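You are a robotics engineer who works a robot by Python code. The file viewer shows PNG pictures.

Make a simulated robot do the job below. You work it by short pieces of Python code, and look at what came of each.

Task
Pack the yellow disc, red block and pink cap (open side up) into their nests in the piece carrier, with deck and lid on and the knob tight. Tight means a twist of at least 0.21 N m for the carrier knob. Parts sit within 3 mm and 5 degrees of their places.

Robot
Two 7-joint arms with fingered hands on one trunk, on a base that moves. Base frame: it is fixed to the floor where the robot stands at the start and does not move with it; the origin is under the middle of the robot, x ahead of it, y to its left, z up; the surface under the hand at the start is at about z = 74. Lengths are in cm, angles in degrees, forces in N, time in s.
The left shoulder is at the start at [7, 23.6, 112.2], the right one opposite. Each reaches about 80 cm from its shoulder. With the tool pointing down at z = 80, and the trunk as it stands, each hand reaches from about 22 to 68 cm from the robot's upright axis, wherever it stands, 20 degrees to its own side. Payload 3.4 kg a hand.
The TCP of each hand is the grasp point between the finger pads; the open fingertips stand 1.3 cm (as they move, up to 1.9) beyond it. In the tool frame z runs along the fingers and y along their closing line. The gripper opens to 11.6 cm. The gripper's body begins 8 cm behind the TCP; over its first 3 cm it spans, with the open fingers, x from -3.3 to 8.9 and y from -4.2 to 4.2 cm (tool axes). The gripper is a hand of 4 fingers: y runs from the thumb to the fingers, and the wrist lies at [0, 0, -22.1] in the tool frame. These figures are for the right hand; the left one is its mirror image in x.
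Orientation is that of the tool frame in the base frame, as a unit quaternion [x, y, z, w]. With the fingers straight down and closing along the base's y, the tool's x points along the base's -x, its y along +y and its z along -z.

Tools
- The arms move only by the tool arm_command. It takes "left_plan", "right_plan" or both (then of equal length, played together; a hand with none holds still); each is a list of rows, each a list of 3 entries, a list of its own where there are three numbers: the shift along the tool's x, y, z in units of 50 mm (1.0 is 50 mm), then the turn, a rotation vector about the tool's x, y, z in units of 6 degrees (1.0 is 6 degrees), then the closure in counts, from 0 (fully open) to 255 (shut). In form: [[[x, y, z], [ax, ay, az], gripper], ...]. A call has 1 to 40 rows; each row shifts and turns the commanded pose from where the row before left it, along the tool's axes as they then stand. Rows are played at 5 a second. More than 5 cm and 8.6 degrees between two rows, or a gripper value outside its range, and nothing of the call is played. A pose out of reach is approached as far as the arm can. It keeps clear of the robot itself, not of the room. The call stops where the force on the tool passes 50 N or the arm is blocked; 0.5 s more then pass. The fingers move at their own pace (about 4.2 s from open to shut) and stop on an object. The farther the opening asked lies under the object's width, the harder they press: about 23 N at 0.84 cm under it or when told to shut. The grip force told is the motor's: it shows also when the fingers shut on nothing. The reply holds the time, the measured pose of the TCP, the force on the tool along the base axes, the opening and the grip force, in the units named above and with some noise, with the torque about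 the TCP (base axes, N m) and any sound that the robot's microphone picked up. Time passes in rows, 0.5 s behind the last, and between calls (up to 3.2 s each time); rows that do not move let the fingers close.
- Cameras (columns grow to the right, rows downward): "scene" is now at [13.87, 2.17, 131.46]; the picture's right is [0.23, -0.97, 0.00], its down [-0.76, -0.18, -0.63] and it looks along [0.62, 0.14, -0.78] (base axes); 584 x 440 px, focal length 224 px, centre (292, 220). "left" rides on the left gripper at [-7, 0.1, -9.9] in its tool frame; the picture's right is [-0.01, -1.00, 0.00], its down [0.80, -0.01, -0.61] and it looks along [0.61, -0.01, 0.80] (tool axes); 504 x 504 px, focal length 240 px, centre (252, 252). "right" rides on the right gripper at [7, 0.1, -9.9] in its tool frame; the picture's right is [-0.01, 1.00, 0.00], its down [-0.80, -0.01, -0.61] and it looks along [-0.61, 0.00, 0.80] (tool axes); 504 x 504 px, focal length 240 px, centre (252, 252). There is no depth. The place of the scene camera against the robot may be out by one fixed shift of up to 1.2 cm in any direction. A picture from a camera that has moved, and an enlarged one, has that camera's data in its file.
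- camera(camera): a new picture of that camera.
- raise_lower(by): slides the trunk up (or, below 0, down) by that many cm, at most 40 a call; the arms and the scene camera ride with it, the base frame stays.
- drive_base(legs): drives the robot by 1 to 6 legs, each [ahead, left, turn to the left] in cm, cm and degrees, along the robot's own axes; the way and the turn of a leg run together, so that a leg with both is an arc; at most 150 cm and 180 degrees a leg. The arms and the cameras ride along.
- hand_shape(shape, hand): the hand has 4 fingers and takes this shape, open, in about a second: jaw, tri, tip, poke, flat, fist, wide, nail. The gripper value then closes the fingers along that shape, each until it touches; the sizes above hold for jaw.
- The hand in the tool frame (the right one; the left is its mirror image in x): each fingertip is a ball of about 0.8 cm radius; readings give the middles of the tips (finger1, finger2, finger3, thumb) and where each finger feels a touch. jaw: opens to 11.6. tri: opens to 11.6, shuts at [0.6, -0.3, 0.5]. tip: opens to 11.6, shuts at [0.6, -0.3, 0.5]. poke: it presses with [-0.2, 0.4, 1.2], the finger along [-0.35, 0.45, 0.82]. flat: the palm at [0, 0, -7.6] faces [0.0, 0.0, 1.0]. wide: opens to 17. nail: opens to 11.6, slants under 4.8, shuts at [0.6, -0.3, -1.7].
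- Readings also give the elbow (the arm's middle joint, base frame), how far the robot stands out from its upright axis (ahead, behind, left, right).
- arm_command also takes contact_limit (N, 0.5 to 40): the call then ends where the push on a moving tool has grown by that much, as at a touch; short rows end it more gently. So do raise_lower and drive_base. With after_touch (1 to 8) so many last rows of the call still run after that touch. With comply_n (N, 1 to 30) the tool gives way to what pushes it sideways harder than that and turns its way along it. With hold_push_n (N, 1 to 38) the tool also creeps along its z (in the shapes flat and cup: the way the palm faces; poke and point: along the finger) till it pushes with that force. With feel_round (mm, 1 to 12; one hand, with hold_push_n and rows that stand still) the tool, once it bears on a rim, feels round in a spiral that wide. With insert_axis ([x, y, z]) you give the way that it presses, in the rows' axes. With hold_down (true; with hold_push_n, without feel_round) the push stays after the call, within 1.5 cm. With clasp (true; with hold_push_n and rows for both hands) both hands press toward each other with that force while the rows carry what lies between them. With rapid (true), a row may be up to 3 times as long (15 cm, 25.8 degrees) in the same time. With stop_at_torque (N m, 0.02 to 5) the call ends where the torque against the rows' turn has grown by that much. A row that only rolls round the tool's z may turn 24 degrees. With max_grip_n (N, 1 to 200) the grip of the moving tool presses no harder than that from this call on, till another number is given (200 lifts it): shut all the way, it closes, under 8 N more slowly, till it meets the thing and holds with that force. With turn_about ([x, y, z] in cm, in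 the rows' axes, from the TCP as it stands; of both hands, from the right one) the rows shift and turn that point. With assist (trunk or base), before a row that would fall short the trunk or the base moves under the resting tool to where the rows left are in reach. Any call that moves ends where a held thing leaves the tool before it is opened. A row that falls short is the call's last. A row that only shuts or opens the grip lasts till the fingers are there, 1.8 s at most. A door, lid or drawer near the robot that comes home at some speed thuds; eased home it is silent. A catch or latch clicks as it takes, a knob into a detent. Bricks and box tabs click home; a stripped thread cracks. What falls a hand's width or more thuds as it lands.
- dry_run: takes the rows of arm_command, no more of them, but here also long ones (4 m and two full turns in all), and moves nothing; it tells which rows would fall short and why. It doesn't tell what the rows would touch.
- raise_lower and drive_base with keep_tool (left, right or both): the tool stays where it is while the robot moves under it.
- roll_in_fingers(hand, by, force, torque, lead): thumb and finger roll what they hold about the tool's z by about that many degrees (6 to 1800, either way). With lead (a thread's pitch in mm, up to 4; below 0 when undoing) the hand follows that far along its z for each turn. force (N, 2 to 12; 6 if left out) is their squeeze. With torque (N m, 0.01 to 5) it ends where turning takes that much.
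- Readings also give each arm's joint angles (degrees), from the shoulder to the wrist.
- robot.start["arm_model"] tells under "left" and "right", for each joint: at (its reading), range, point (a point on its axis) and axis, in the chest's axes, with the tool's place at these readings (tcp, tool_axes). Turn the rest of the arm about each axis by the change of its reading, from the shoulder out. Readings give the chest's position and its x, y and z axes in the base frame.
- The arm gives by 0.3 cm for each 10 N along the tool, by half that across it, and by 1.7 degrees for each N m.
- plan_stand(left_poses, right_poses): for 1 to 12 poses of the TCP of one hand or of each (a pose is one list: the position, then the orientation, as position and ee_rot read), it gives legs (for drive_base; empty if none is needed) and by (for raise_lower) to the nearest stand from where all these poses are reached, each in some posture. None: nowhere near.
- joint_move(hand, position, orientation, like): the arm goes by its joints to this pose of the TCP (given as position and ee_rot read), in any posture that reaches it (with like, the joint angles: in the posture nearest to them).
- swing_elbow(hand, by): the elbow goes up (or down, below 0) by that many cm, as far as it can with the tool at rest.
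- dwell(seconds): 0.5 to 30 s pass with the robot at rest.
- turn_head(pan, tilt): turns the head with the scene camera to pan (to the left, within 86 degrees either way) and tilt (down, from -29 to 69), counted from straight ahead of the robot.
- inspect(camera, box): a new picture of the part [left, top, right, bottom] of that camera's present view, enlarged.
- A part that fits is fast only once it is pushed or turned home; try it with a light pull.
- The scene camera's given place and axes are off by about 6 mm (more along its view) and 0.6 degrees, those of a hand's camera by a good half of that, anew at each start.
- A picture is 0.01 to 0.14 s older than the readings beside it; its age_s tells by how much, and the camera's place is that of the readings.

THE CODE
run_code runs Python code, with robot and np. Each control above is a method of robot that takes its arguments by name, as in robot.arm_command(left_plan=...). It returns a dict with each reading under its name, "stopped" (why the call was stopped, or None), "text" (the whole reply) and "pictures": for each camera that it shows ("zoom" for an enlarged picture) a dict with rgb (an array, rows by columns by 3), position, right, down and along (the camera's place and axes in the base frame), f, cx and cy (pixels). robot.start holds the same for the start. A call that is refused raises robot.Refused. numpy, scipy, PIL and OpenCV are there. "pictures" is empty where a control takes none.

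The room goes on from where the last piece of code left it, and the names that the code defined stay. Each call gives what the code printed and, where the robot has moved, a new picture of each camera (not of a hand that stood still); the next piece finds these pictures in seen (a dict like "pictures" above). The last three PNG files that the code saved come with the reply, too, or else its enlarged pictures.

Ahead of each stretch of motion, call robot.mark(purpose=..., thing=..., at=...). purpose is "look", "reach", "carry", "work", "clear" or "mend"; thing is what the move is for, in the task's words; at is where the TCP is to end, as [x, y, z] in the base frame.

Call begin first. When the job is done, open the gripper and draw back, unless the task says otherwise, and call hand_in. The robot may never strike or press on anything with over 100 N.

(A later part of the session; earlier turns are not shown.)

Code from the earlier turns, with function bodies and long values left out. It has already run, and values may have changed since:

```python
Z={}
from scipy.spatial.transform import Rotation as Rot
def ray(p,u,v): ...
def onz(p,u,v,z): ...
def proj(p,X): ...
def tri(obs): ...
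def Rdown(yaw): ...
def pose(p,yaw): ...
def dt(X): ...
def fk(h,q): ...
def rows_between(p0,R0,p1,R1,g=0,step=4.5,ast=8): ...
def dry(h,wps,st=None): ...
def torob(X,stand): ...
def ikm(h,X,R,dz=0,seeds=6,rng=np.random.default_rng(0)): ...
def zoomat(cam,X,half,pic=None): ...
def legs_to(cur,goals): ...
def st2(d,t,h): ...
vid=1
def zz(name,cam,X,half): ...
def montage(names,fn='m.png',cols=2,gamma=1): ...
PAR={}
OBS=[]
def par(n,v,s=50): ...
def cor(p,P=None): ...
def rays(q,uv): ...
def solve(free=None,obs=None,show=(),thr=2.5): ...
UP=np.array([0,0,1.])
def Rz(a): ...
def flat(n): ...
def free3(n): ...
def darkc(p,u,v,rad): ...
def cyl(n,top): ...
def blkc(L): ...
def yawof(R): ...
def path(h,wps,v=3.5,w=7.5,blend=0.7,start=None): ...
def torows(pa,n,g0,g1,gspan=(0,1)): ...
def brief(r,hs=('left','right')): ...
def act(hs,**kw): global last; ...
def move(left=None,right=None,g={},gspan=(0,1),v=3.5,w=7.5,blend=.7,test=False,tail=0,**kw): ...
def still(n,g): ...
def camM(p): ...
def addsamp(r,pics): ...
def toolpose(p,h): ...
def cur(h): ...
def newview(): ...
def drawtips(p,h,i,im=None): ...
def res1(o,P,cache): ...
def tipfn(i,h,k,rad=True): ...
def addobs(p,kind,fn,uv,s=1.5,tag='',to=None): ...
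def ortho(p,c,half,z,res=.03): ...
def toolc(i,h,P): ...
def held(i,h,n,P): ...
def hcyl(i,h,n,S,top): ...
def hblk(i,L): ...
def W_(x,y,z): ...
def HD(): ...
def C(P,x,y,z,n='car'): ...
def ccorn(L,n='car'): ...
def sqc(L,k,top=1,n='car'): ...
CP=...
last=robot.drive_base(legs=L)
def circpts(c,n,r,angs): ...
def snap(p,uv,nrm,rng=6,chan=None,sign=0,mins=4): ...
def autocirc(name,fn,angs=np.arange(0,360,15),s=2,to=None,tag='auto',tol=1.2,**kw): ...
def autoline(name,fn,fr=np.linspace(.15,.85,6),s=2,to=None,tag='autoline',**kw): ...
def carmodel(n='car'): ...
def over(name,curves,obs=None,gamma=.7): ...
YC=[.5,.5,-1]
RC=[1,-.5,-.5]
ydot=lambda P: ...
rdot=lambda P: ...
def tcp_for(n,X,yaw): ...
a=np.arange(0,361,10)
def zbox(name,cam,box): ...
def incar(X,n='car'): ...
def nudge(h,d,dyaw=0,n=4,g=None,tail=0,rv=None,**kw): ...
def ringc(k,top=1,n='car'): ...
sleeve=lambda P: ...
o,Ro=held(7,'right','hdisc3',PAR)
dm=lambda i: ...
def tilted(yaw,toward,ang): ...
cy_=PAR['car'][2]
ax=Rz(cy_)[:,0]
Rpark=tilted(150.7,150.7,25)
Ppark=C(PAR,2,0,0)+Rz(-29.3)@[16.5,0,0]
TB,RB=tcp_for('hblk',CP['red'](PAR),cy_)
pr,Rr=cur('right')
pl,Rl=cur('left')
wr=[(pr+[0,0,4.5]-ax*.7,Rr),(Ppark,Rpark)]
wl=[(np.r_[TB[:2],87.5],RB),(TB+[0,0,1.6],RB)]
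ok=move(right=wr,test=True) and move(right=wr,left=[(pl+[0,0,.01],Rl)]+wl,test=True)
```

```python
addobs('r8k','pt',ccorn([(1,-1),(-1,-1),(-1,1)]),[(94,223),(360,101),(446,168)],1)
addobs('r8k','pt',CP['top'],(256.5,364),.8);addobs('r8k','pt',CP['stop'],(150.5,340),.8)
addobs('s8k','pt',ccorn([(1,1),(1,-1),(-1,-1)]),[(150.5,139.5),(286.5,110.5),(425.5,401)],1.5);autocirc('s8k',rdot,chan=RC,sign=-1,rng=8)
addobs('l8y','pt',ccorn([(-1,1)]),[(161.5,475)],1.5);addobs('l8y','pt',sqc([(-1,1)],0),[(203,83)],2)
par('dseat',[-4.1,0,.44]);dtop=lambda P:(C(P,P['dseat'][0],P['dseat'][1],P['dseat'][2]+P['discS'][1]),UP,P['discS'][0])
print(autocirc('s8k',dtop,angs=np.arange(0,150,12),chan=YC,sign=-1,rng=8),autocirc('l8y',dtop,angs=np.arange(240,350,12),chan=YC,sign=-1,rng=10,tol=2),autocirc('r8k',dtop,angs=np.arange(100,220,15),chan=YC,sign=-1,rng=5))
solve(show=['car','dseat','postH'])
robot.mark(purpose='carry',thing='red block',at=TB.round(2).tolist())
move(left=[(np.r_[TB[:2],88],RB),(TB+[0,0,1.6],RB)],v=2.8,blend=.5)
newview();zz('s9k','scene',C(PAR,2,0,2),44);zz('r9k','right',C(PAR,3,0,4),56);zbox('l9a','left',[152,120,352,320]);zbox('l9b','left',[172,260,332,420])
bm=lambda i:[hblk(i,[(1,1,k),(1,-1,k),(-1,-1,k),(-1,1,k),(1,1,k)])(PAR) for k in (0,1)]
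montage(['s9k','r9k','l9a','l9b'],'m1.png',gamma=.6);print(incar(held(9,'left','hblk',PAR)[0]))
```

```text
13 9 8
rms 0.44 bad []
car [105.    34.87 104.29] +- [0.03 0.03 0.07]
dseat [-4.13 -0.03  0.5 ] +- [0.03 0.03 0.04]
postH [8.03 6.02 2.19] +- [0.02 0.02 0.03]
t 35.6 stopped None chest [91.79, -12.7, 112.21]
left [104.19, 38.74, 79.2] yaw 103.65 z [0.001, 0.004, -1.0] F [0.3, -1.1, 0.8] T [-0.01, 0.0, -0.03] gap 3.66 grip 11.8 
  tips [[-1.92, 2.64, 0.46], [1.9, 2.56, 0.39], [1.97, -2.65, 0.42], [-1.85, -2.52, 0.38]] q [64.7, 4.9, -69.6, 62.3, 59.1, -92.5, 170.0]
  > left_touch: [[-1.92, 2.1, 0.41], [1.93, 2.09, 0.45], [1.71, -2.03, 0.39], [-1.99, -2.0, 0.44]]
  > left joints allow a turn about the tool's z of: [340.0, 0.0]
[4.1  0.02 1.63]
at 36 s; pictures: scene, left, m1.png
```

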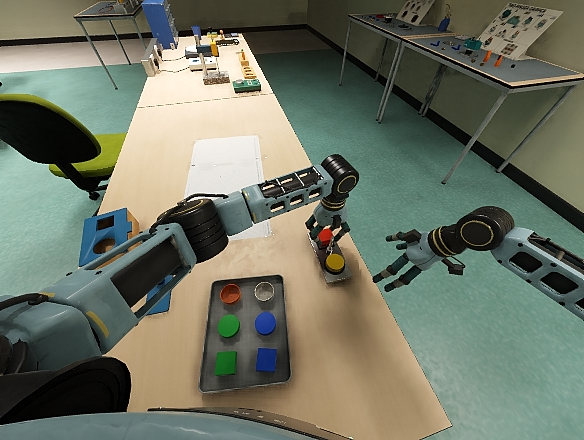

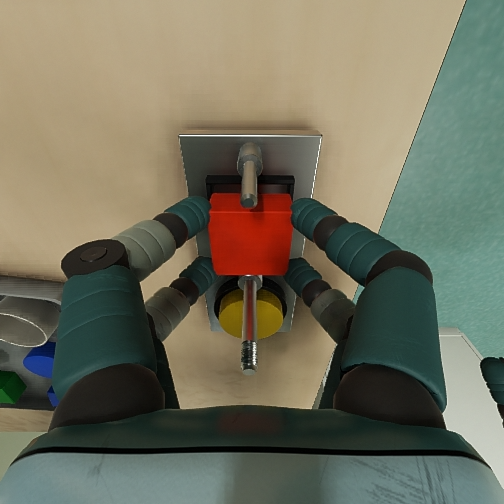

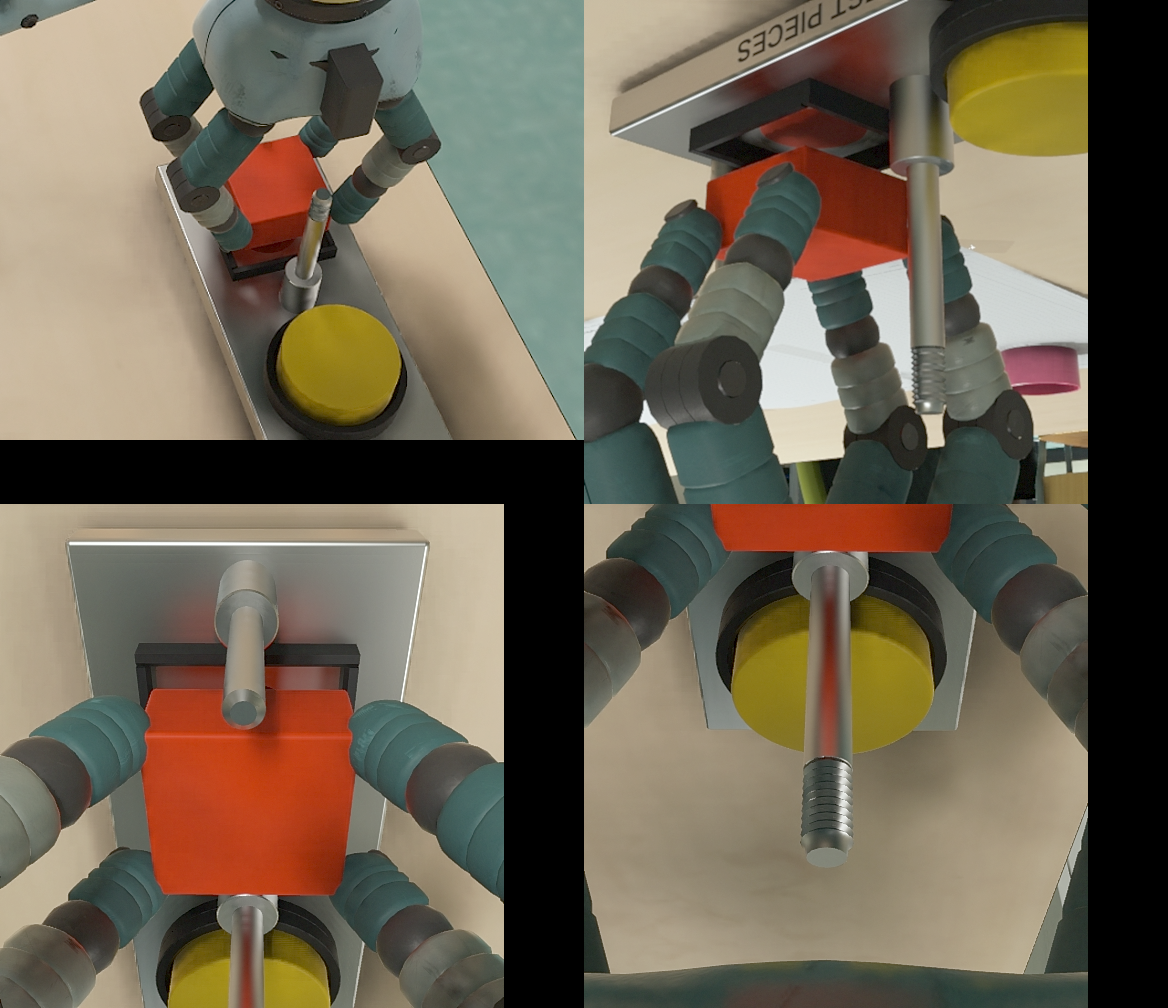

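```python
addobs('l9a','pt',ccorn([(1,1),(1,-1)]),[(66,38),(430,39.5)],2);addobs('l9b','pt',ccorn([(-1,1),(-1,-1)]),[(122,225),(374,226.5)],2)
addobs('l9a','pt',CP['stop'],(244,207),1);addobs('l9b','pt',CP['top'],(243,353.5),1)
addobs('l9a','pt',sqc([(1,1),(1,-1)],0,0),[(138,139.5),(357.5,141)],1.5);addobs('l9a','pt',sqc([(1,1),(1,-1)],0),[(135.5,151),(359.5,152.5)],2)
addobs('l9b','circ',sleeve,[(208,74),(285,74)])
addobs('r9k','pt',ccorn([(1,-1)]),[(27,133)],1.5);addobs('r9k','pt',CP['top'],(345.5,412),1.5);addobs('r9k','pt',sqc([(-1,-1),(1,-1)],0,0),[(227,78),(106,128)],1.5)
addobs('s9k','pt',ccorn([(1,1)]),[(160,167)],1.5);addobs('s9k','pt',CP['top'],(323,193),1.5);addobs('s9k','pt',sqc([(-1,1)],0,0),[(232,281)],1.5)
par('hblk2',PAR['hblk'],[1,1,.1,.6,.6,2]);par('bs2',[2.02,2.02,2.0],.04)
def hb(i,L):
    def f(P): o,R=held(i,'left','hblk2',P);return o+(np.array(L)*P['bs2'])@R.T
    return f
addobs('l9a','pt',hb(9,[(1,1,0),(1,-1,0)]),[(151,185),(348,186)]);addobs('l9b','line',hb(9,[(-1,1,1),(-1,-1,1)]),[(145,47),(345,47.5)],3)
addobs('l9a','line',hb(9,[(-1,1,1),(1,1,1)]),[(141.5,268),(153,350)]);addobs('l9a','line',hb(9,[(-1,-1,1),(1,-1,1)]),[(354,272),(345,345)])
addobs('r9k','pt',hb(9,[(-1,-1,0),(1,-1,0),(1,1,1)]),[(221.5,146),(123,181),(228,281)],1.5)
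addobs('s9k','pt',hb(9,[(1,-1,1)]),[(299,134.5)],1.5)
solve(show=['c_left','car','carX','postH','ring','sq','hblk2','bs2'])
o,Ro=held(9,'left','hblk2',PAR);print('in carrier',incar(o),Ro[:,2],'yaw',np.degrees(np.arctan2(Ro[1,0],Ro[0,0])),'shift',CP['red'](PAR)-o)
```

```text
rms 0.46 bad []
c_left [ 0.08 -0.38 -0.17 -0.26 -0.2  -0.36] +- [0.04 0.05 0.05 0.09 0.07 0.06]
car [104.99  34.87 104.31] +- [0.03 0.03 0.07]
carX [-4.18  4.01  7.67] +- [0.02 0.01 0.02]
postH [8.01 5.98 2.18] +- [0.02 0.02 0.03]
ring [2.91 2.64 0.68] +- [0.02 0.02 0.03]
sq [2.46 2.17] +- [0.01 0.03]
hblk2 [-0.14  0.03  2.06 -0.06  0.56 -0.61] +- [0.05 0.04 0.06 0.41 0.46 0.38]
bs2 [1.99 2.03 1.99] +- [0.02 0.01 0.03]
in carrier [ 4.08 -0.04  1.61] [-0.    0.01  1.  ] yaw 104.37550960164637 shift [-0.02 -0.07 -1.61]
at 36 s; pictures: none, as the robot has not moved
```

```python
nudge('left',[-.02,-.07,-1.58],n=7,tail=2,contact_limit=4)
newview();zz('r10k','right',C(PAR,3,0,4),56);zbox('l10a','left',[152,120,352,320]);zz('s10k','scene',C(PAR,2,0,2),44)
bm=lambda i:[hb(i,[(1,1,k),(1,-1,k),(-1,-1,k),(-1,1,k),(1,1,k)])(PAR) for k in (0,1)]
print(incar(held(10,'left','hblk2',PAR)[0]))
montage(['s10k','r10k','l10a',over('r10k',carmodel()+bm(10),gamma=1)],'m1.png',gamma=.6)
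```

```text
t 37.6 stopped None chest [91.79, -12.7, 112.21]
left [104.05, 38.69, 77.69] yaw 103.65 z [0.001, 0.004, -1.0] F [-0.2, -0.1, 0.0] T [-0.01, 0.01, 0.02] gap 3.66 grip 11.9 
  tips [[-1.92, 2.64, 0.46], [1.9, 2.56, 0.39], [1.97, -2.65, 0.42], [-1.85, -2.52, 0.38]] q [63.4, 4.5, -70.1, 61.0, 58.2, -90.8, 169.4]
  > left_mean force: [0.29, -0.22, -0.24]
  > left_touch: [[-1.83, 2.04, 0.4], [1.88, 2.08, 0.39], [1.84, -1.99, 0.34], [-1.87, -1.99, 0.39]]
  > right_mean force: [-0.27, 0.01, -0.23]
  > left joints allow a turn about the tool's z of: [340.0, 0.0]
moved [ 0.14  0.12 -1.49] asked [-0.02 -0.07 -1.58]
[ 4.13 -0.18  0.13]
at 38 s; pictures: scene, left, m1.png
```

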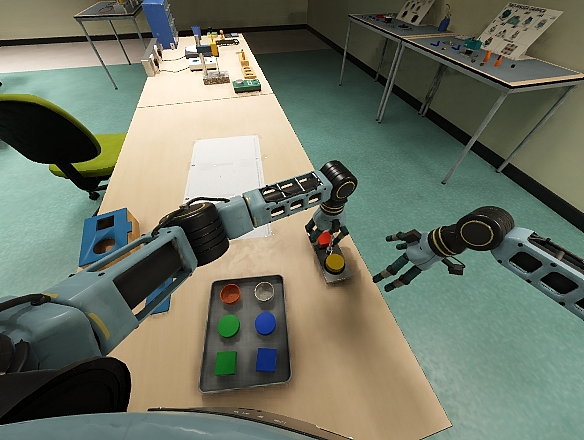

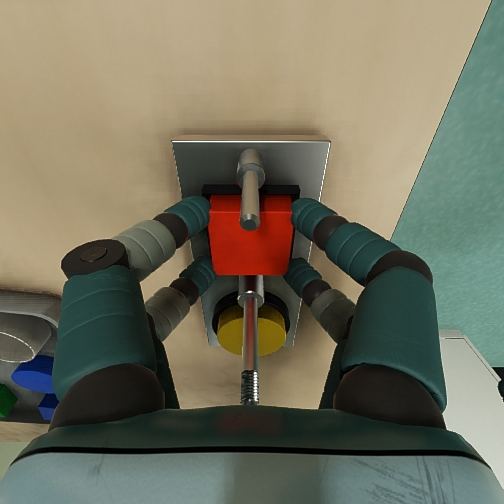

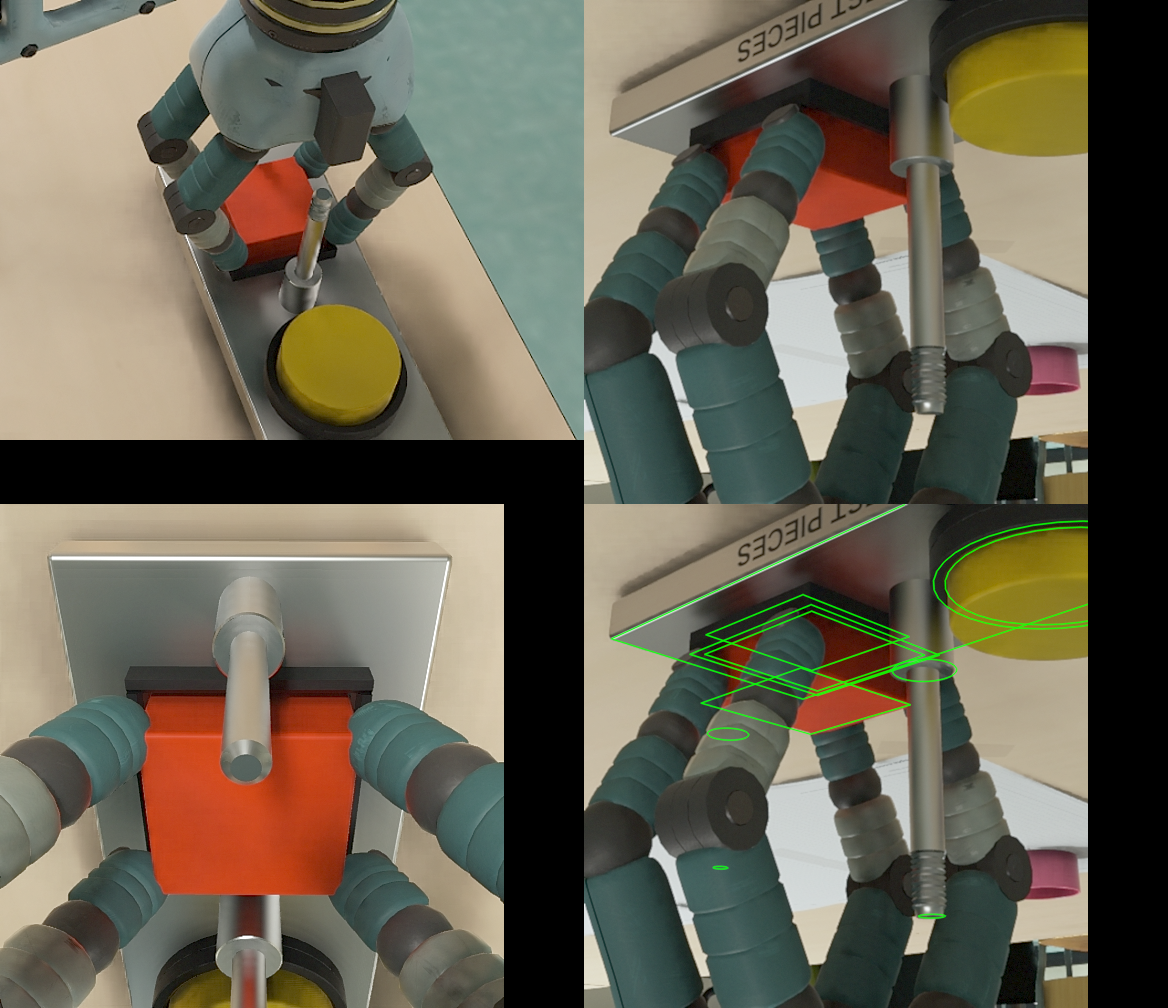

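```python
dk=PAR['deckboss'];dd=PAR['deckhole']-PAR['deckdot'];dyaw=np.degrees(np.arctan2(dd[1],dd[0]));print(dk,dyaw)
TD=np.r_[dk[:2],0]+Rz(dyaw)@[1.9,0,0];back=25;fw=Rz(HD())[:,0]
pl,Rl=cur('left');goal=TD+fw*back+[0,0,81.5]
mid=(pl+goal)/2+fw*4;mid[2]=86
wl=[(np.r_[pl[:2],86.5],Rl),(mid,Rdown(25)),(goal,Rdown(dyaw))]
assert move(left=wl,test=True,w=8.2)
robot.mark(purpose='clear',thing='red block',at=np.r_[pl[:2],86.5].round(1).tolist())
act(['left'],left_plan=still(2,142))
robot.mark(purpose='reach',thing='deck',at=(TD+[0,0,75.8]).round(1).tolist())
move(left=wl,w=8.2,g=dict(left=165),gspan=(.4,1),blend=.5)
assert last['stopped'] is None
newview();zz('s11k','scene',C(PAR,0,0,2),48);zz('r11k','right',C(PAR,0,0,3),84)
last=robot.drive_base(legs=[[-back,0,0]]);brief(last);print(last['robot x, y, heading'])
newview();zbox('l12a','left',[132,40,372,280]);zz('s12d','scene',dk,48)
montage(['s11k','r11k','l12a','s12d'],'m1.png',gamma=.55)
```

```text
[57.93 -0.19 76.75] -61.481836077536045
rows 25 DRY: ['every row is in reach']
t 38.8 stopped None chest [91.79, -12.7, 112.21]
left [104.05, 38.69, 77.7] yaw 103.65 z [0.001, 0.004, -1.0] F [-1.1, -0.7, -0.2] T [0.0, 0.0, 0.01] gap 5.1 grip 0.1 
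  tips [[-1.97, 3.39, 0.47], [1.88, 3.34, 0.49], [1.92, -3.31, 0.51], [-1.85, -3.27, 0.42]] q [63.4, 4.5, -70.1, 61.0, 58.2, -90.8, 169.4]
  > left_mean force: [0.01, 0.14, 0.39]
  > right_mean force: [0.06, -0.19, 0.1]
  > left joints allow a turn about the tool's z of: [340.0, 0.0]
t 44.4 stopped None chest [91.6, -12.82, 112.11]
left [64.69, 22.03, 81.41] yaw -61.34 z [-0.002, 0.004, -1.0] F [0.3, -0.1, 0.1] T [0.0, -0.02, -0.01] gap 4.17 grip 0.1 
  tips [[-1.85, 2.81, 0.37], [1.88, 2.74, 0.4], [1.93, -2.77, 0.39], [-1.96, -2.88, 0.4]] q [47.1, 105.2, -71.9, 141.6, 77.1, -67.1, -6.2]
  > left joints allow a turn about the tool's z of: [160.0, -180.0]
t 46.6 stopped None chest [85.52, -37.31, 112.08]
left [58.16, -2.68, 81.47] yaw -61.08 z [-0.003, 0.006, -1.0] F [-0.2, -0.8, -0.2] T [0.01, 0.01, -0.01] gap 4.17 grip 0.1 
  tips [[-1.85, 2.81, 0.37], [1.88, 2.74, 0.4], [1.93, -2.77, 0.39], [-1.96, -2.88, 0.4]] q [47.1, 105.3, -72.0, 141.7, 77.0, -67.0, -6.2]
right [112.41, 4.14, 81.49] yaw 151.08 z [-0.373, 0.209, -0.904] F [-0.5, 0.1, 1.4] T [0.03, -0.03, -0.02] gap 11.58 grip 0.0 
  tips [[2.01, 6.6, 0.47], [-1.9, 6.65, 0.48], [-1.92, -6.56, 0.54], [1.93, -6.66, 0.37]] q [56.4, 57.8, -68.8, 107.1, 84.1, -65.5, -121.8]
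[85.34, -37.34, 76.2]
at 47 s; pictures: scene, right, left, m1.png
```

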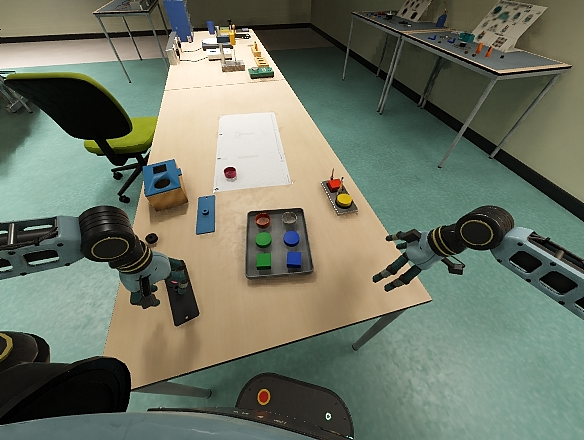

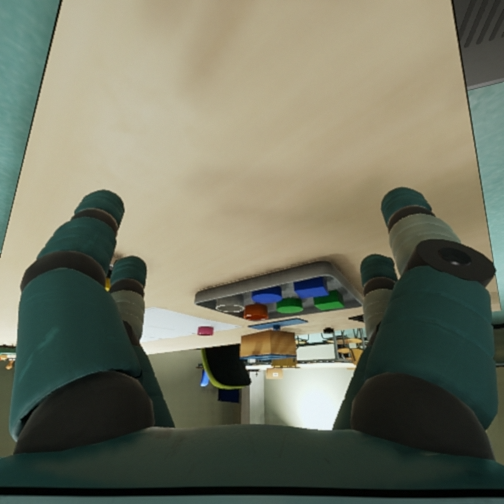

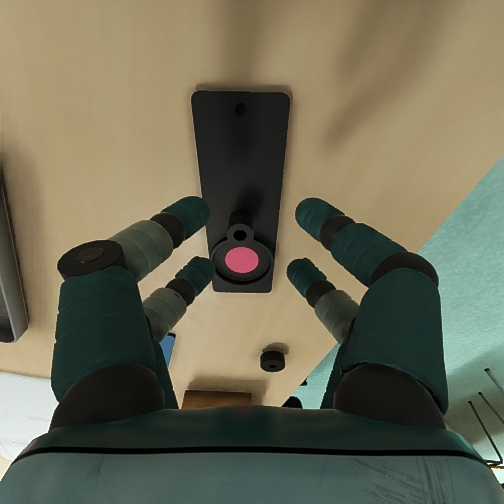

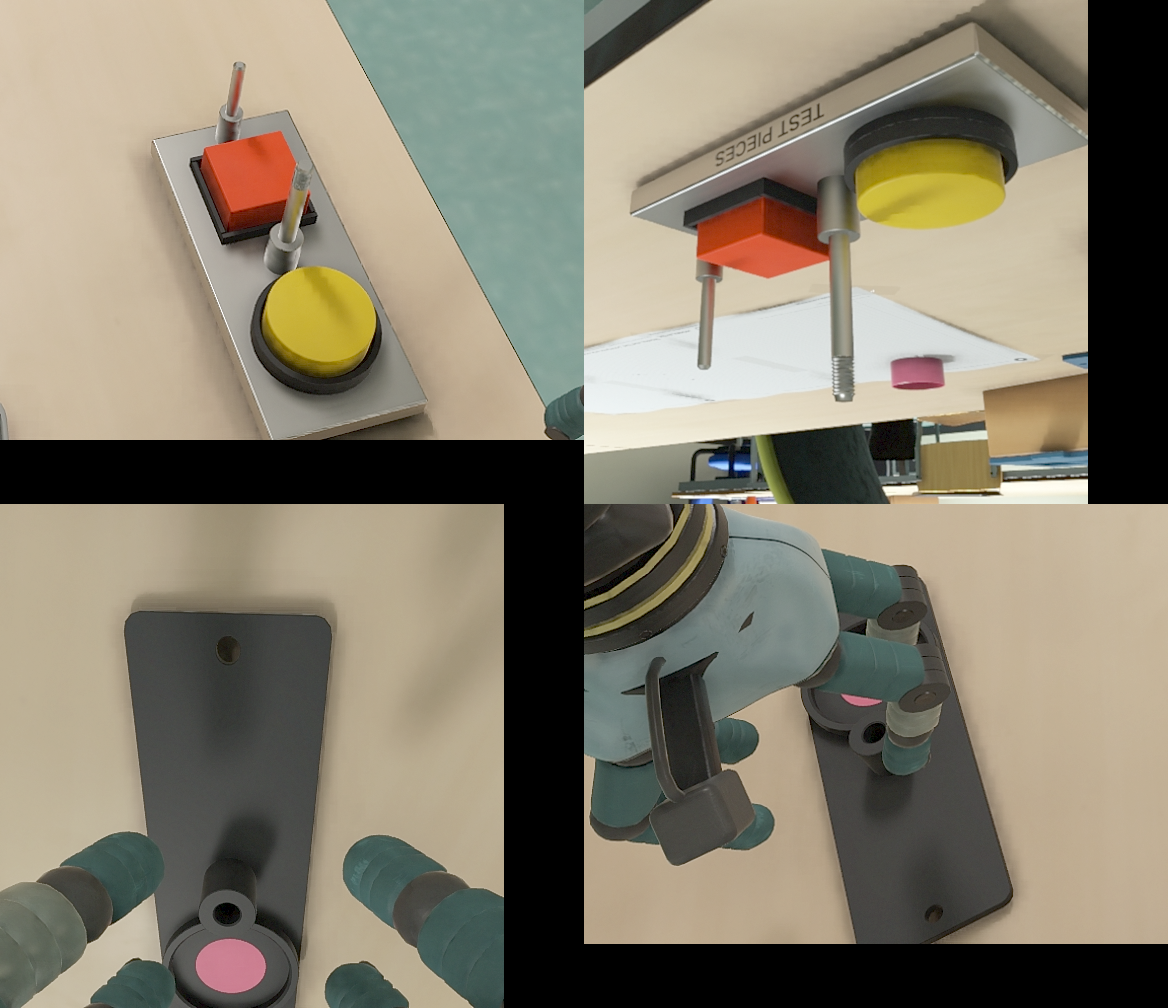

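```python
par('deck',[dk[0],dk[1],dyaw]);par('dkS',[8.55,3,.4]);par('dkX',[-4.2,7.65]);par('dkB',[.9,.44,2.6]);par('dkh',.34);par('dkR',[2.95,2.65,1.05])
def ontable(n): return lambda P:(np.r_[P[n][:2],P['zt']],Rz(P[n][2]))
class Plate:
    def __init__(s,pose,k='dk'): s.pose=pose;s.k=k
    def X(s,P,L): o,R=s.pose(P);return o+np.array(L,float)@R.T
    def circ(s,f): 
        def g(P): x,z,r=f(P);o,R=s.pose(P);return o+R@[x,0,z],R[:,2],r
        return g
    def edge(s,L): return lambda P:s.X(P,np.array(L)*P[s.k+'S'])
    def hole(s,top=1): return s.circ(lambda P:(P['dkX'][1],top*P[s.k+'S'][2],P['dkh'][0]))
    def bore(s): return s.circ(lambda P:(0,P[s.k+'B'][2],P[s.k+'B'][1]))
    def boss(s,top=1): return s.circ(lambda P:(0,P[s.k+'B'][2] if top else P[s.k+'S'][2],P[s.k+'B'][0]))
    def dot(s): return s.circ(lambda P:(P['dkX'][0],P['dkS'][2]+.02,P['dotR'][2]))
    def ring(s,k): return s.circ(lambda P:(P['dkX'][0],P['dkR'][2],P['dkR'][k]))
    def model(s):
        a=np.arange(0,361,10);cs=[s.hole(),s.bore(),s.boss()]+([s.dot(),s.ring(0),s.ring(1)] if s.k=='dk' else [])
        return [s.edge([(1,1,k),(1,-1,k),(-1,-1,k),(-1,1,k),(1,1,k)])(PAR) for k in (0,1)]+[circpts(*c(PAR),a) for c in cs]
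def ctr(f): return lambda P:f(P)[0]
D0=Plate(ontable('deck'))
zbox('l12h','left',[182,60,302,180]);zbox('l12b','left',[192,202,292,302]);zbox('l12n','left',[231,318,315,402])
montage(['l12h','l12b','l12n',over('l12a',D0.model(),gamma=1)],'m1.png',gamma=.45)
```

```text
at 47 s; pictures: m1.png
```

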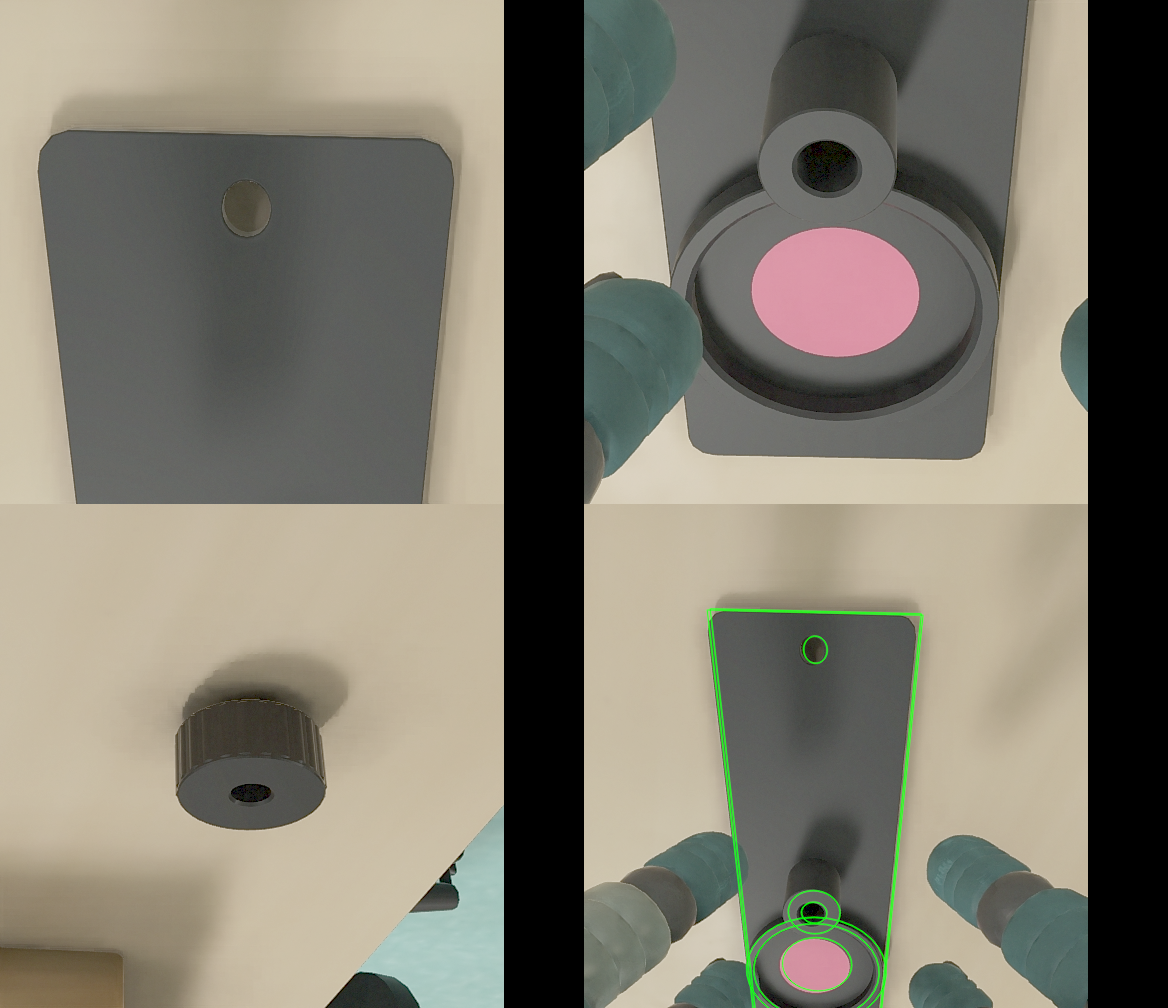

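```python
def swap(name,fn):
    for j,o in enumerate(OBS):
        if o[2].__qualname__.startswith('free3') and o[2].__closure__[0].cell_contents==name: OBS[j]=(o[0],o[1],fn,*o[3:])
swap('deckhole',ctr(D0.hole()));swap('deckdot',ctr(D0.dot()));swap('deckboss',ctr(D0.bore()))
addobs('l12h','circ',D0.hole(),[(222,208),(271,209),(246.5,179.5),(246.5,237.5)])
addobs('l12h','line',D0.edge([(1,1,0),(1,-1,0)]),[(80,130.5),(415,137.5)]);addobs('l12h','line',D0.edge([(1,1,1),(-1,1,1)]),[(39,180),(76,500)]);addobs('l12h','line',D0.edge([(1,-1,1),(-1,-1,1)]),[(453.5,186),(422.5,500)])
addobs('l12b','circ',D0.bore(),[(208.5,168),(278,169),(243,139),(243,197)]);addobs('l12b','circ',D0.boss(),[(174.5,166),(312,168),(243,109)])
addobs('l12b','circ',D0.dot(),[(168,291),(335.5,293),(250,227),(253,356.5)]);addobs('l12b','circ',D0.ring(0),[(414.5,304),(86,300),(252,420)],2);addobs('l12b','circ',D0.ring(1),[(400,304),(101,300),(252,411)],2)
addobs('l12b','line',D0.edge([(-1,1,1),(-1,-1,1)]),[(130,455.5),(375,459.5)])
addobs('s12d','pt',ctr(D0.hole()),(350,409));addobs('s12d','pt',ctr(D0.bore()),(290,231))
par('knR',[1.6,.45]);addobs('l12n','pt',free3('knob'),(251.5,290.5),2);kc=lambda k,top=1:(lambda P:(P['knob'] if top else np.r_[P['knob'][:2],P['zt']],UP,P['knR'][k]))
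addobs('l12n','circ',kc(0),[(176,286),(327,284),(252,326)],2);addobs('l12n','circ',kc(0,0),[(252,194)],2);addobs('l12n','circ',kc(1),[(229,291),(274,290)],2)
addobs('h','circ',kc(0),[(358,222),(169,285)],2)
solve(show=['c_left','zt','deck','dkS','dkX','dkB','dkh','dkR','knob','knR','carX'])
def tool(h,i=None):
    t,R=toolc(vid if i is None else i,h,PAR);return t,Rot.from_matrix(R)
print(tool('left')[0],yawof(tool('left')[1]),cur('left')[0],last['left_position'])
```

```text
rms 0.49 bad [('l12n:', [-9.0])]
c_left [ 0.09 -0.36 -0.13 -0.15 -0.16 -0.33] +- [0.04 0.05 0.05 0.08 0.07 0.05]
zt [74.15] +- [0.06]
deck [ 57.98  -0.21 -61.49] +- [0.04 0.04 0.09]
dkS [8.49 2.94 0.31] +- [0.03 0.02 0.05]
dkX [-4.2   7.61] +- [0.03 0.03]
dkB [0.99 0.5  2.54] +- [0.01 0.01 0.05]
dkh [0.36] +- [0.01]
dkR [2.91 2.65 0.63] +- [0.03 0.03 0.07]
knob [44.49 16.36 75.67] +- [0.04 0.05 0.07]
knR [1.6  0.49] +- [0.02 0.03]
carX [-4.18  4.01  7.65] +- [0.02 0.01 0.02]
[58.4  -2.6  81.38] -61.08979601463425 [58.41 -2.57 81.54] [58.16, -2.68, 81.47]
at 47 s; pictures: none, as the robot has not moved
```

```python
dyaw=PAR['deck'][2];TD=np.r_[PAR['deck'][:2],75.85]+Rz(dyaw)@[1.9,0,0]
def bias(h): return cur(h)[0]-tool(h)[0]
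b_=bias('left');print(TD,b_)
robot.mark(purpose='reach',thing='deck',at=TD.round(2).tolist())
move(left=[(TD+b_+[0,0,3],Rdown(dyaw)),(TD+b_,Rdown(dyaw))],v=1.6,contact_limit=5)
newview();zbox('l13a','left',[122,70,382,330]);zbox('l13b','left',[192,215,312,335]);zz('s13d','scene',dk,48)
montage([over(n,D0.model(),gamma=.45) for n in ['l13a','l13b','s13d']],'m1.png');print(cur('left')[0])
```

```text
[58.89 -1.88 75.85] [0.01 0.03 0.16]
t 49.9 stopped None chest [85.51, -37.28, 112.17]
left [58.89, -1.79, 75.96] yaw -61.59 z [0.0, 0.0, -1.0] F [-0.5, 0.0, -0.6] T [0.0, 0.0, -0.01] gap 4.17 grip 0.1 
  tips [[-1.85, 2.81, 0.37], [1.88, 2.74, 0.4], [1.93, -2.77, 0.39], [-1.96, -2.88, 0.4]] q [41.7, 96.8, -76.1, 135.2, 67.8, -62.7, -3.0]
  > left joints allow a turn about the tool's z of: [170.0, -170.0]
[58.94 -1.92 76.04]
at 50 s; pictures: scene, left, m1.png
```

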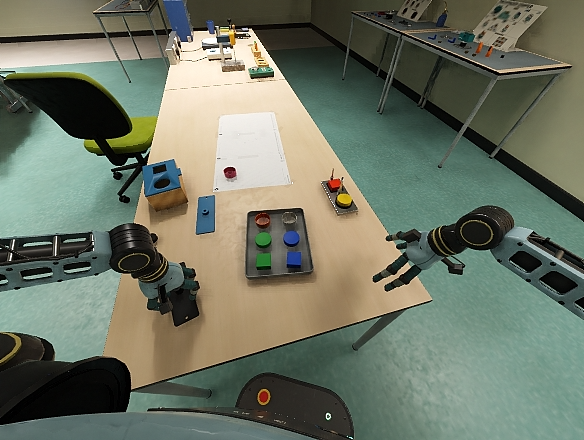

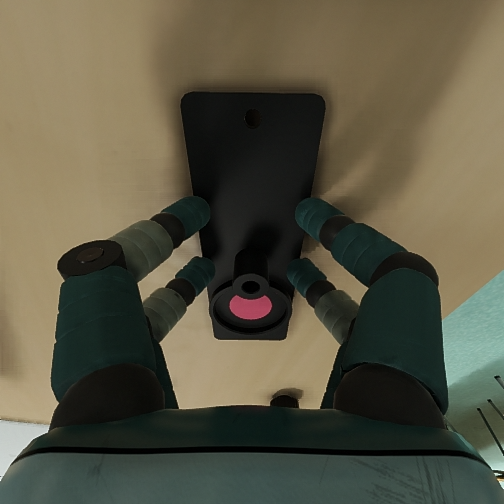

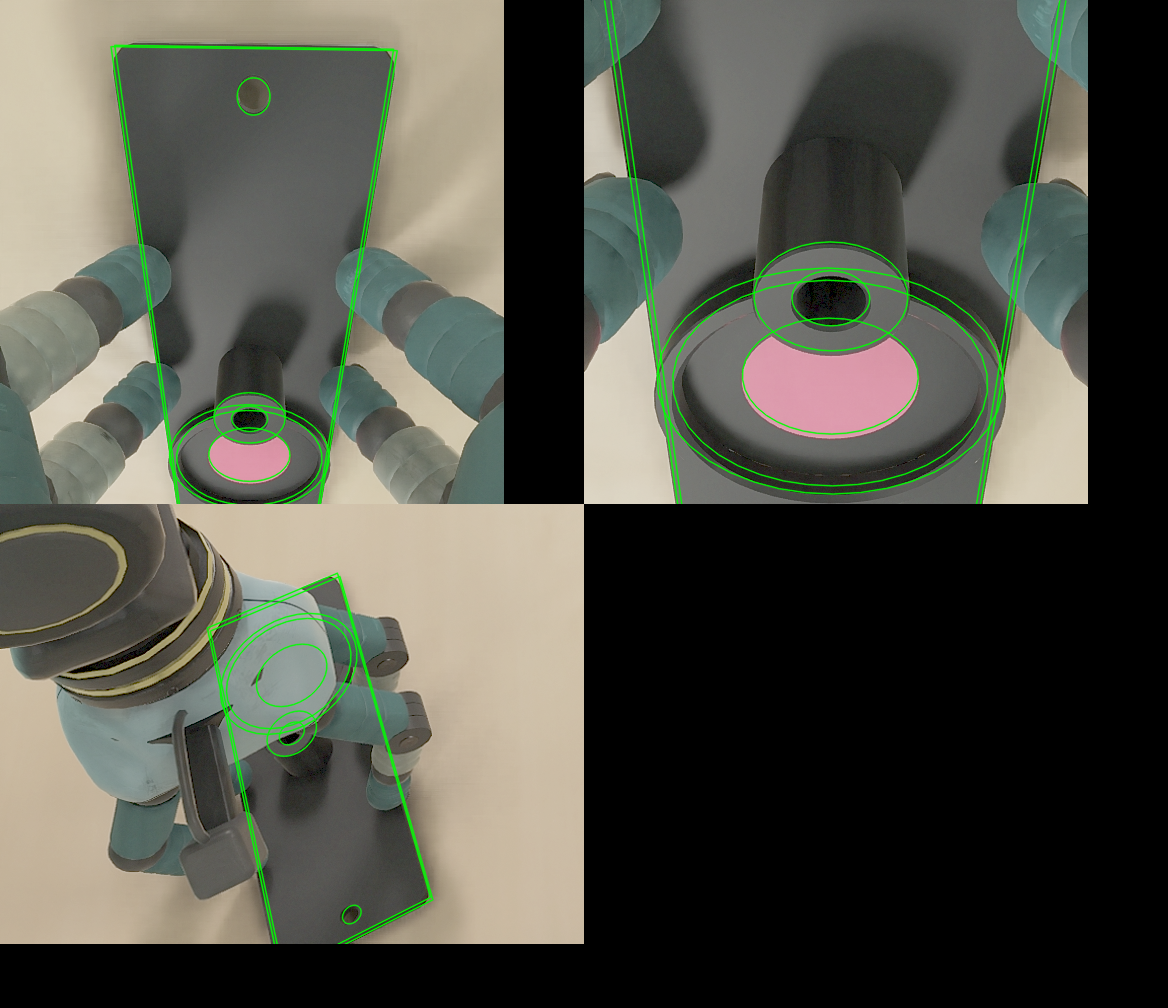

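```python
OBS[:]=[o for o in OBS if not(o[5]=='l12n:' and len(o[3])==1 and o[1]=='circ')]
print(autoline('l13a',D0.edge([(1,1,0),(1,-1,0)]),rng=8),autoline('l13a',D0.edge([(1,1,1),(.55,1,1)])),autoline('l13a',D0.edge([(1,-1,1),(.55,-1,1)])),autocirc('l13b',D0.dot(),angs=np.arange(0,240,15),chan=RC,sign=-1,rng=10))
addobs('l13b','circ',D0.boss(),[(246,247),(246,355.5)]);addobs('l13b','pt',ctr(D0.bore()),(246,303))
solve(show=['deck','dkS','dkB',('v',13,'left')])
t,R=tool('left');e=R.inv().apply(np.r_[PAR['deck'][:2],PAR['zt']]-t);print(t,e,yawof(R))
assert abs(e[0]-1.9)<.15 and abs(e[1])<.2
act(['left'],left_plan=still(3,255),max_grip_n=16)
newview();zbox('l14a','left',[112,70,392,350]);zbox('l14b','left',[172,180,332,340]);zz('s14d','scene',dk,48)
montage([over(n,D0.model(),gamma=.45) for n in ['l14a','l14b','s14d']],'m1.png')
```

```text
6 6 6 13
rms 0.45 bad []
deck [ 57.97  -0.21 -61.48] +- [0.04 0.04 0.08]
dkS [8.5  2.94 0.42] +- [0.03 0.01 0.06]
dkB [0.99 0.5  2.64] +- [0.01 0.01 0.05]
('v', 13, 'left') [ 0.01  0.    0.07  0.   -0.   -0.  ] +- [0.04 0.04 0.04 0.05 0.05 0.05]
[58.93 -1.9  75.98] [ 1.94 -0.04  1.85] -61.55286217603245
t 52.7 stopped None chest [85.5, -37.27, 112.17]
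left [58.9, -1.79, 75.94] yaw -61.69 z [0.0, 0.0, -1.0] F [-0.6, -0.2, 0.2] T [0.01, 0.03, -0.01] gap 0.22 grip 2.9 
  tips [[-1.86, 0.71, 0.51], [1.86, 1.62, 0.41], [1.9, -1.71, 0.37], [-1.89, -0.55, 0.46]] q [41.7, 96.8, -76.1, 135.2, 67.8, -62.7, -3.0]
  > left_mean force: [-0.02, -0.06, 0.02]
  > left_touch: [-, [1.94, 1.04, 0.37], [1.94, -0.95, 0.42], -]
  > right_mean force: [-0.02, 0.12, 0.1]
  > left joints allow a turn about the tool's z of: [170.0, -170.0]
at 53 s; pictures: scene, left, m1.png
```

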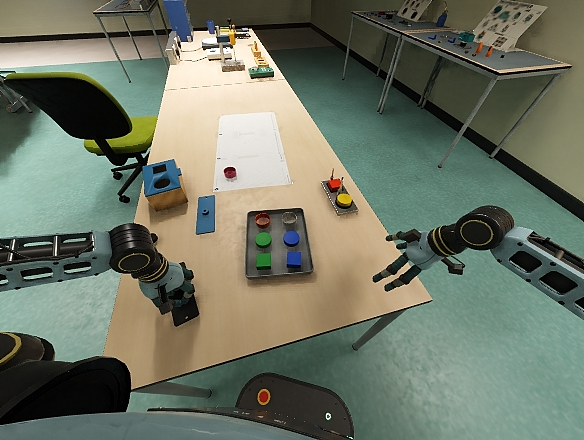

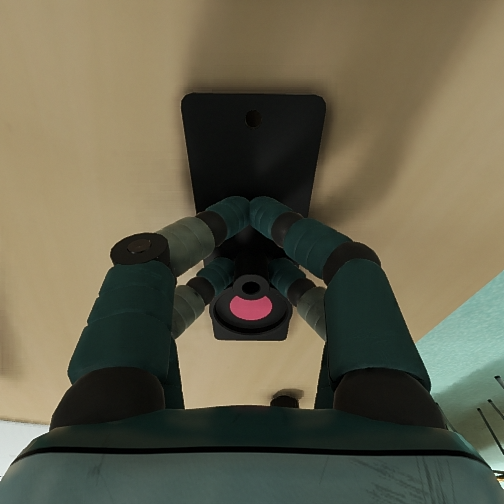

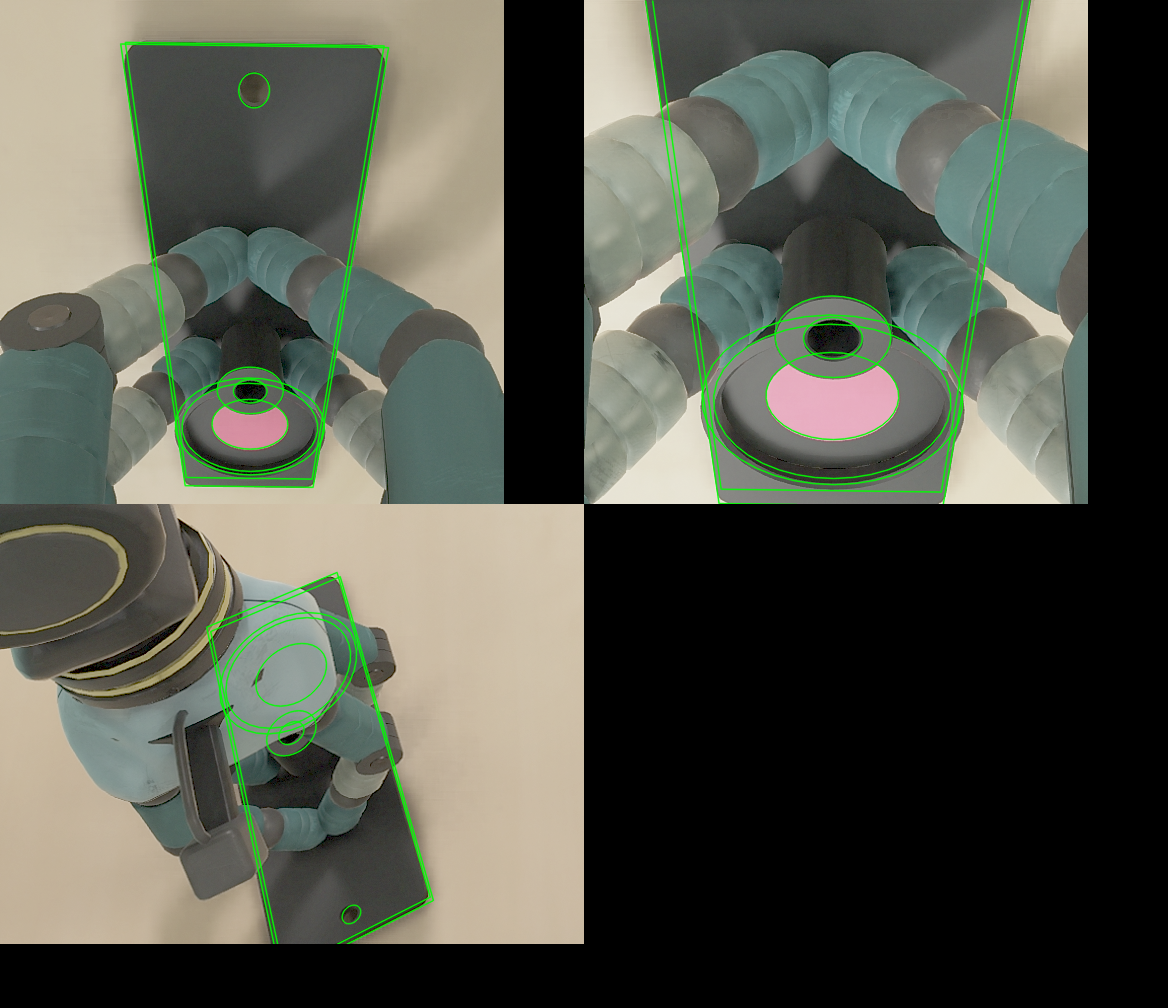

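```python
act(['left'],left_plan=still(3,255),max_grip_n=16)
```

```text
t 53.6 stopped None chest [85.5, -37.28, 112.17]
left [58.9, -1.79, 75.94] yaw -61.49 z [0.0, 0.0, -1.0] F [-0.3, -0.4, -1.0] T [-0.06, 0.0, -0.01] gap 0.33 grip 3.4 
  tips [[-1.92, 0.72, 0.42], [1.86, 1.62, 0.41], [1.9, -1.62, 0.43], [-1.94, -0.53, 0.42]] q [41.7, 96.8, -76.1, 135.2, 67.8, -62.7, -3.0]
  > left_mean force: [0.13, -0.29, -0.37]
  > left_touch: [-, [1.9, 1.05, 0.39], [1.88, -0.95, 0.42], -]
  > right_mean force: [-0.2, -0.01, 0.01]
  > left joints allow a turn about the tool's z of: [170.0, -170.0]
at 54 s; pictures: scene
```

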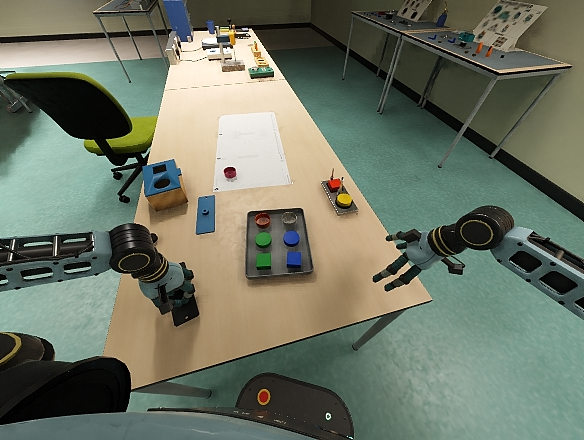

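```python
act(['left'],left_plan=still(3,255),max_grip_n=200)
```

```text
t 54.2 stopped None chest [85.51, -37.28, 112.17]
left [58.9, -1.79, 75.94] yaw -61.49 z [0.0, 0.0, -1.0] F [0.2, 0.4, -0.4] T [0.01, 0.03, -0.01] gap 0.41 grip 3.1 
  tips [[-1.92, 0.72, 0.42], [1.86, 1.62, 0.41], [1.9, -1.62, 0.43], [-1.94, -0.53, 0.42]] q [41.7, 96.8, -76.1, 135.2, 67.8, -62.7, -3.0]
  > left_mean force: [0.06, -0.19, -0.53]
  > left_touch: [-, [1.9, 0.98, 0.41], [1.89, -1.03, 0.44], -]
  > right_mean force: [-0.21, 0.12, 0.02]
  > left joints allow a turn about the tool's z of: [170.0, -170.0]
at 54 s; pictures: scene
```

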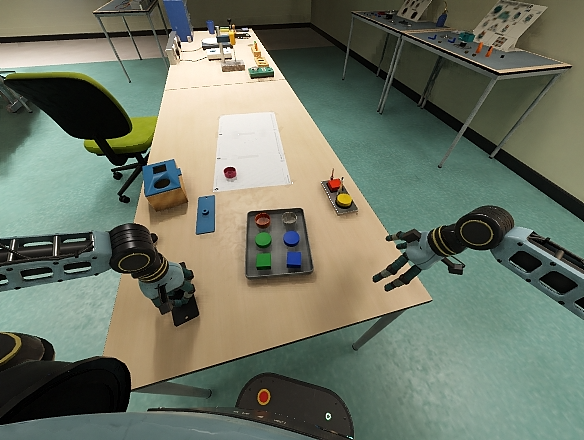

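```python
robot.mark(purpose='carry',thing='deck',at=(C(PAR,1.9,0,2.18+1.85)).round(1).tolist())
nudge('left',[0,0,3.5],n=5,tail=4)
newview();zbox('l15a','left',[112,70,392,350]);zbox('l15b','left',[172,180,332,340]);zz('s15d','scene',dk+[0,0,3],48)
mix=lambda a,b:np.dstack([Z[a]['rgb'][...,0],Z[b]['rgb'][...,0],Z[b]['rgb'][...,0]])
montage([mix('l14a','l15a'),mix('l14b','l15b'),'s15d'],'m1.png',gamma=.45)
```

```text
t 56.1 stopped None chest [85.5, -37.28, 112.17]
left [58.94, -1.7, 79.37] yaw -61.59 z [-0.002, 0.001, -1.0] F [0.1, 0.0, -1.1] T [-0.03, 0.0, 0.0] gap 0.64 grip 3.4 
  tips [[-1.92, 0.72, 0.42], [1.92, 1.55, 0.51], [1.91, -1.61, 0.48], [-1.91, -0.62, 0.33]] q [44.4, 100.4, -72.2, 138.5, 73.7, -66.4, -4.8]
  > left_mean force: [-0.05, 0.02, -0.4]
  > left_touch: [-, [2.01, 0.99, 0.49], [2.01, -0.96, 0.46], -]
  > right_mean force: [-0.05, 0.11, 0.04]
  > left joints allow a turn about the tool's z of: [160.0, -170.0]
moved [0.11 0.19 3.31] asked [0.  0.  3.5]
at 57 s; pictures: scene, left, m1.png
```

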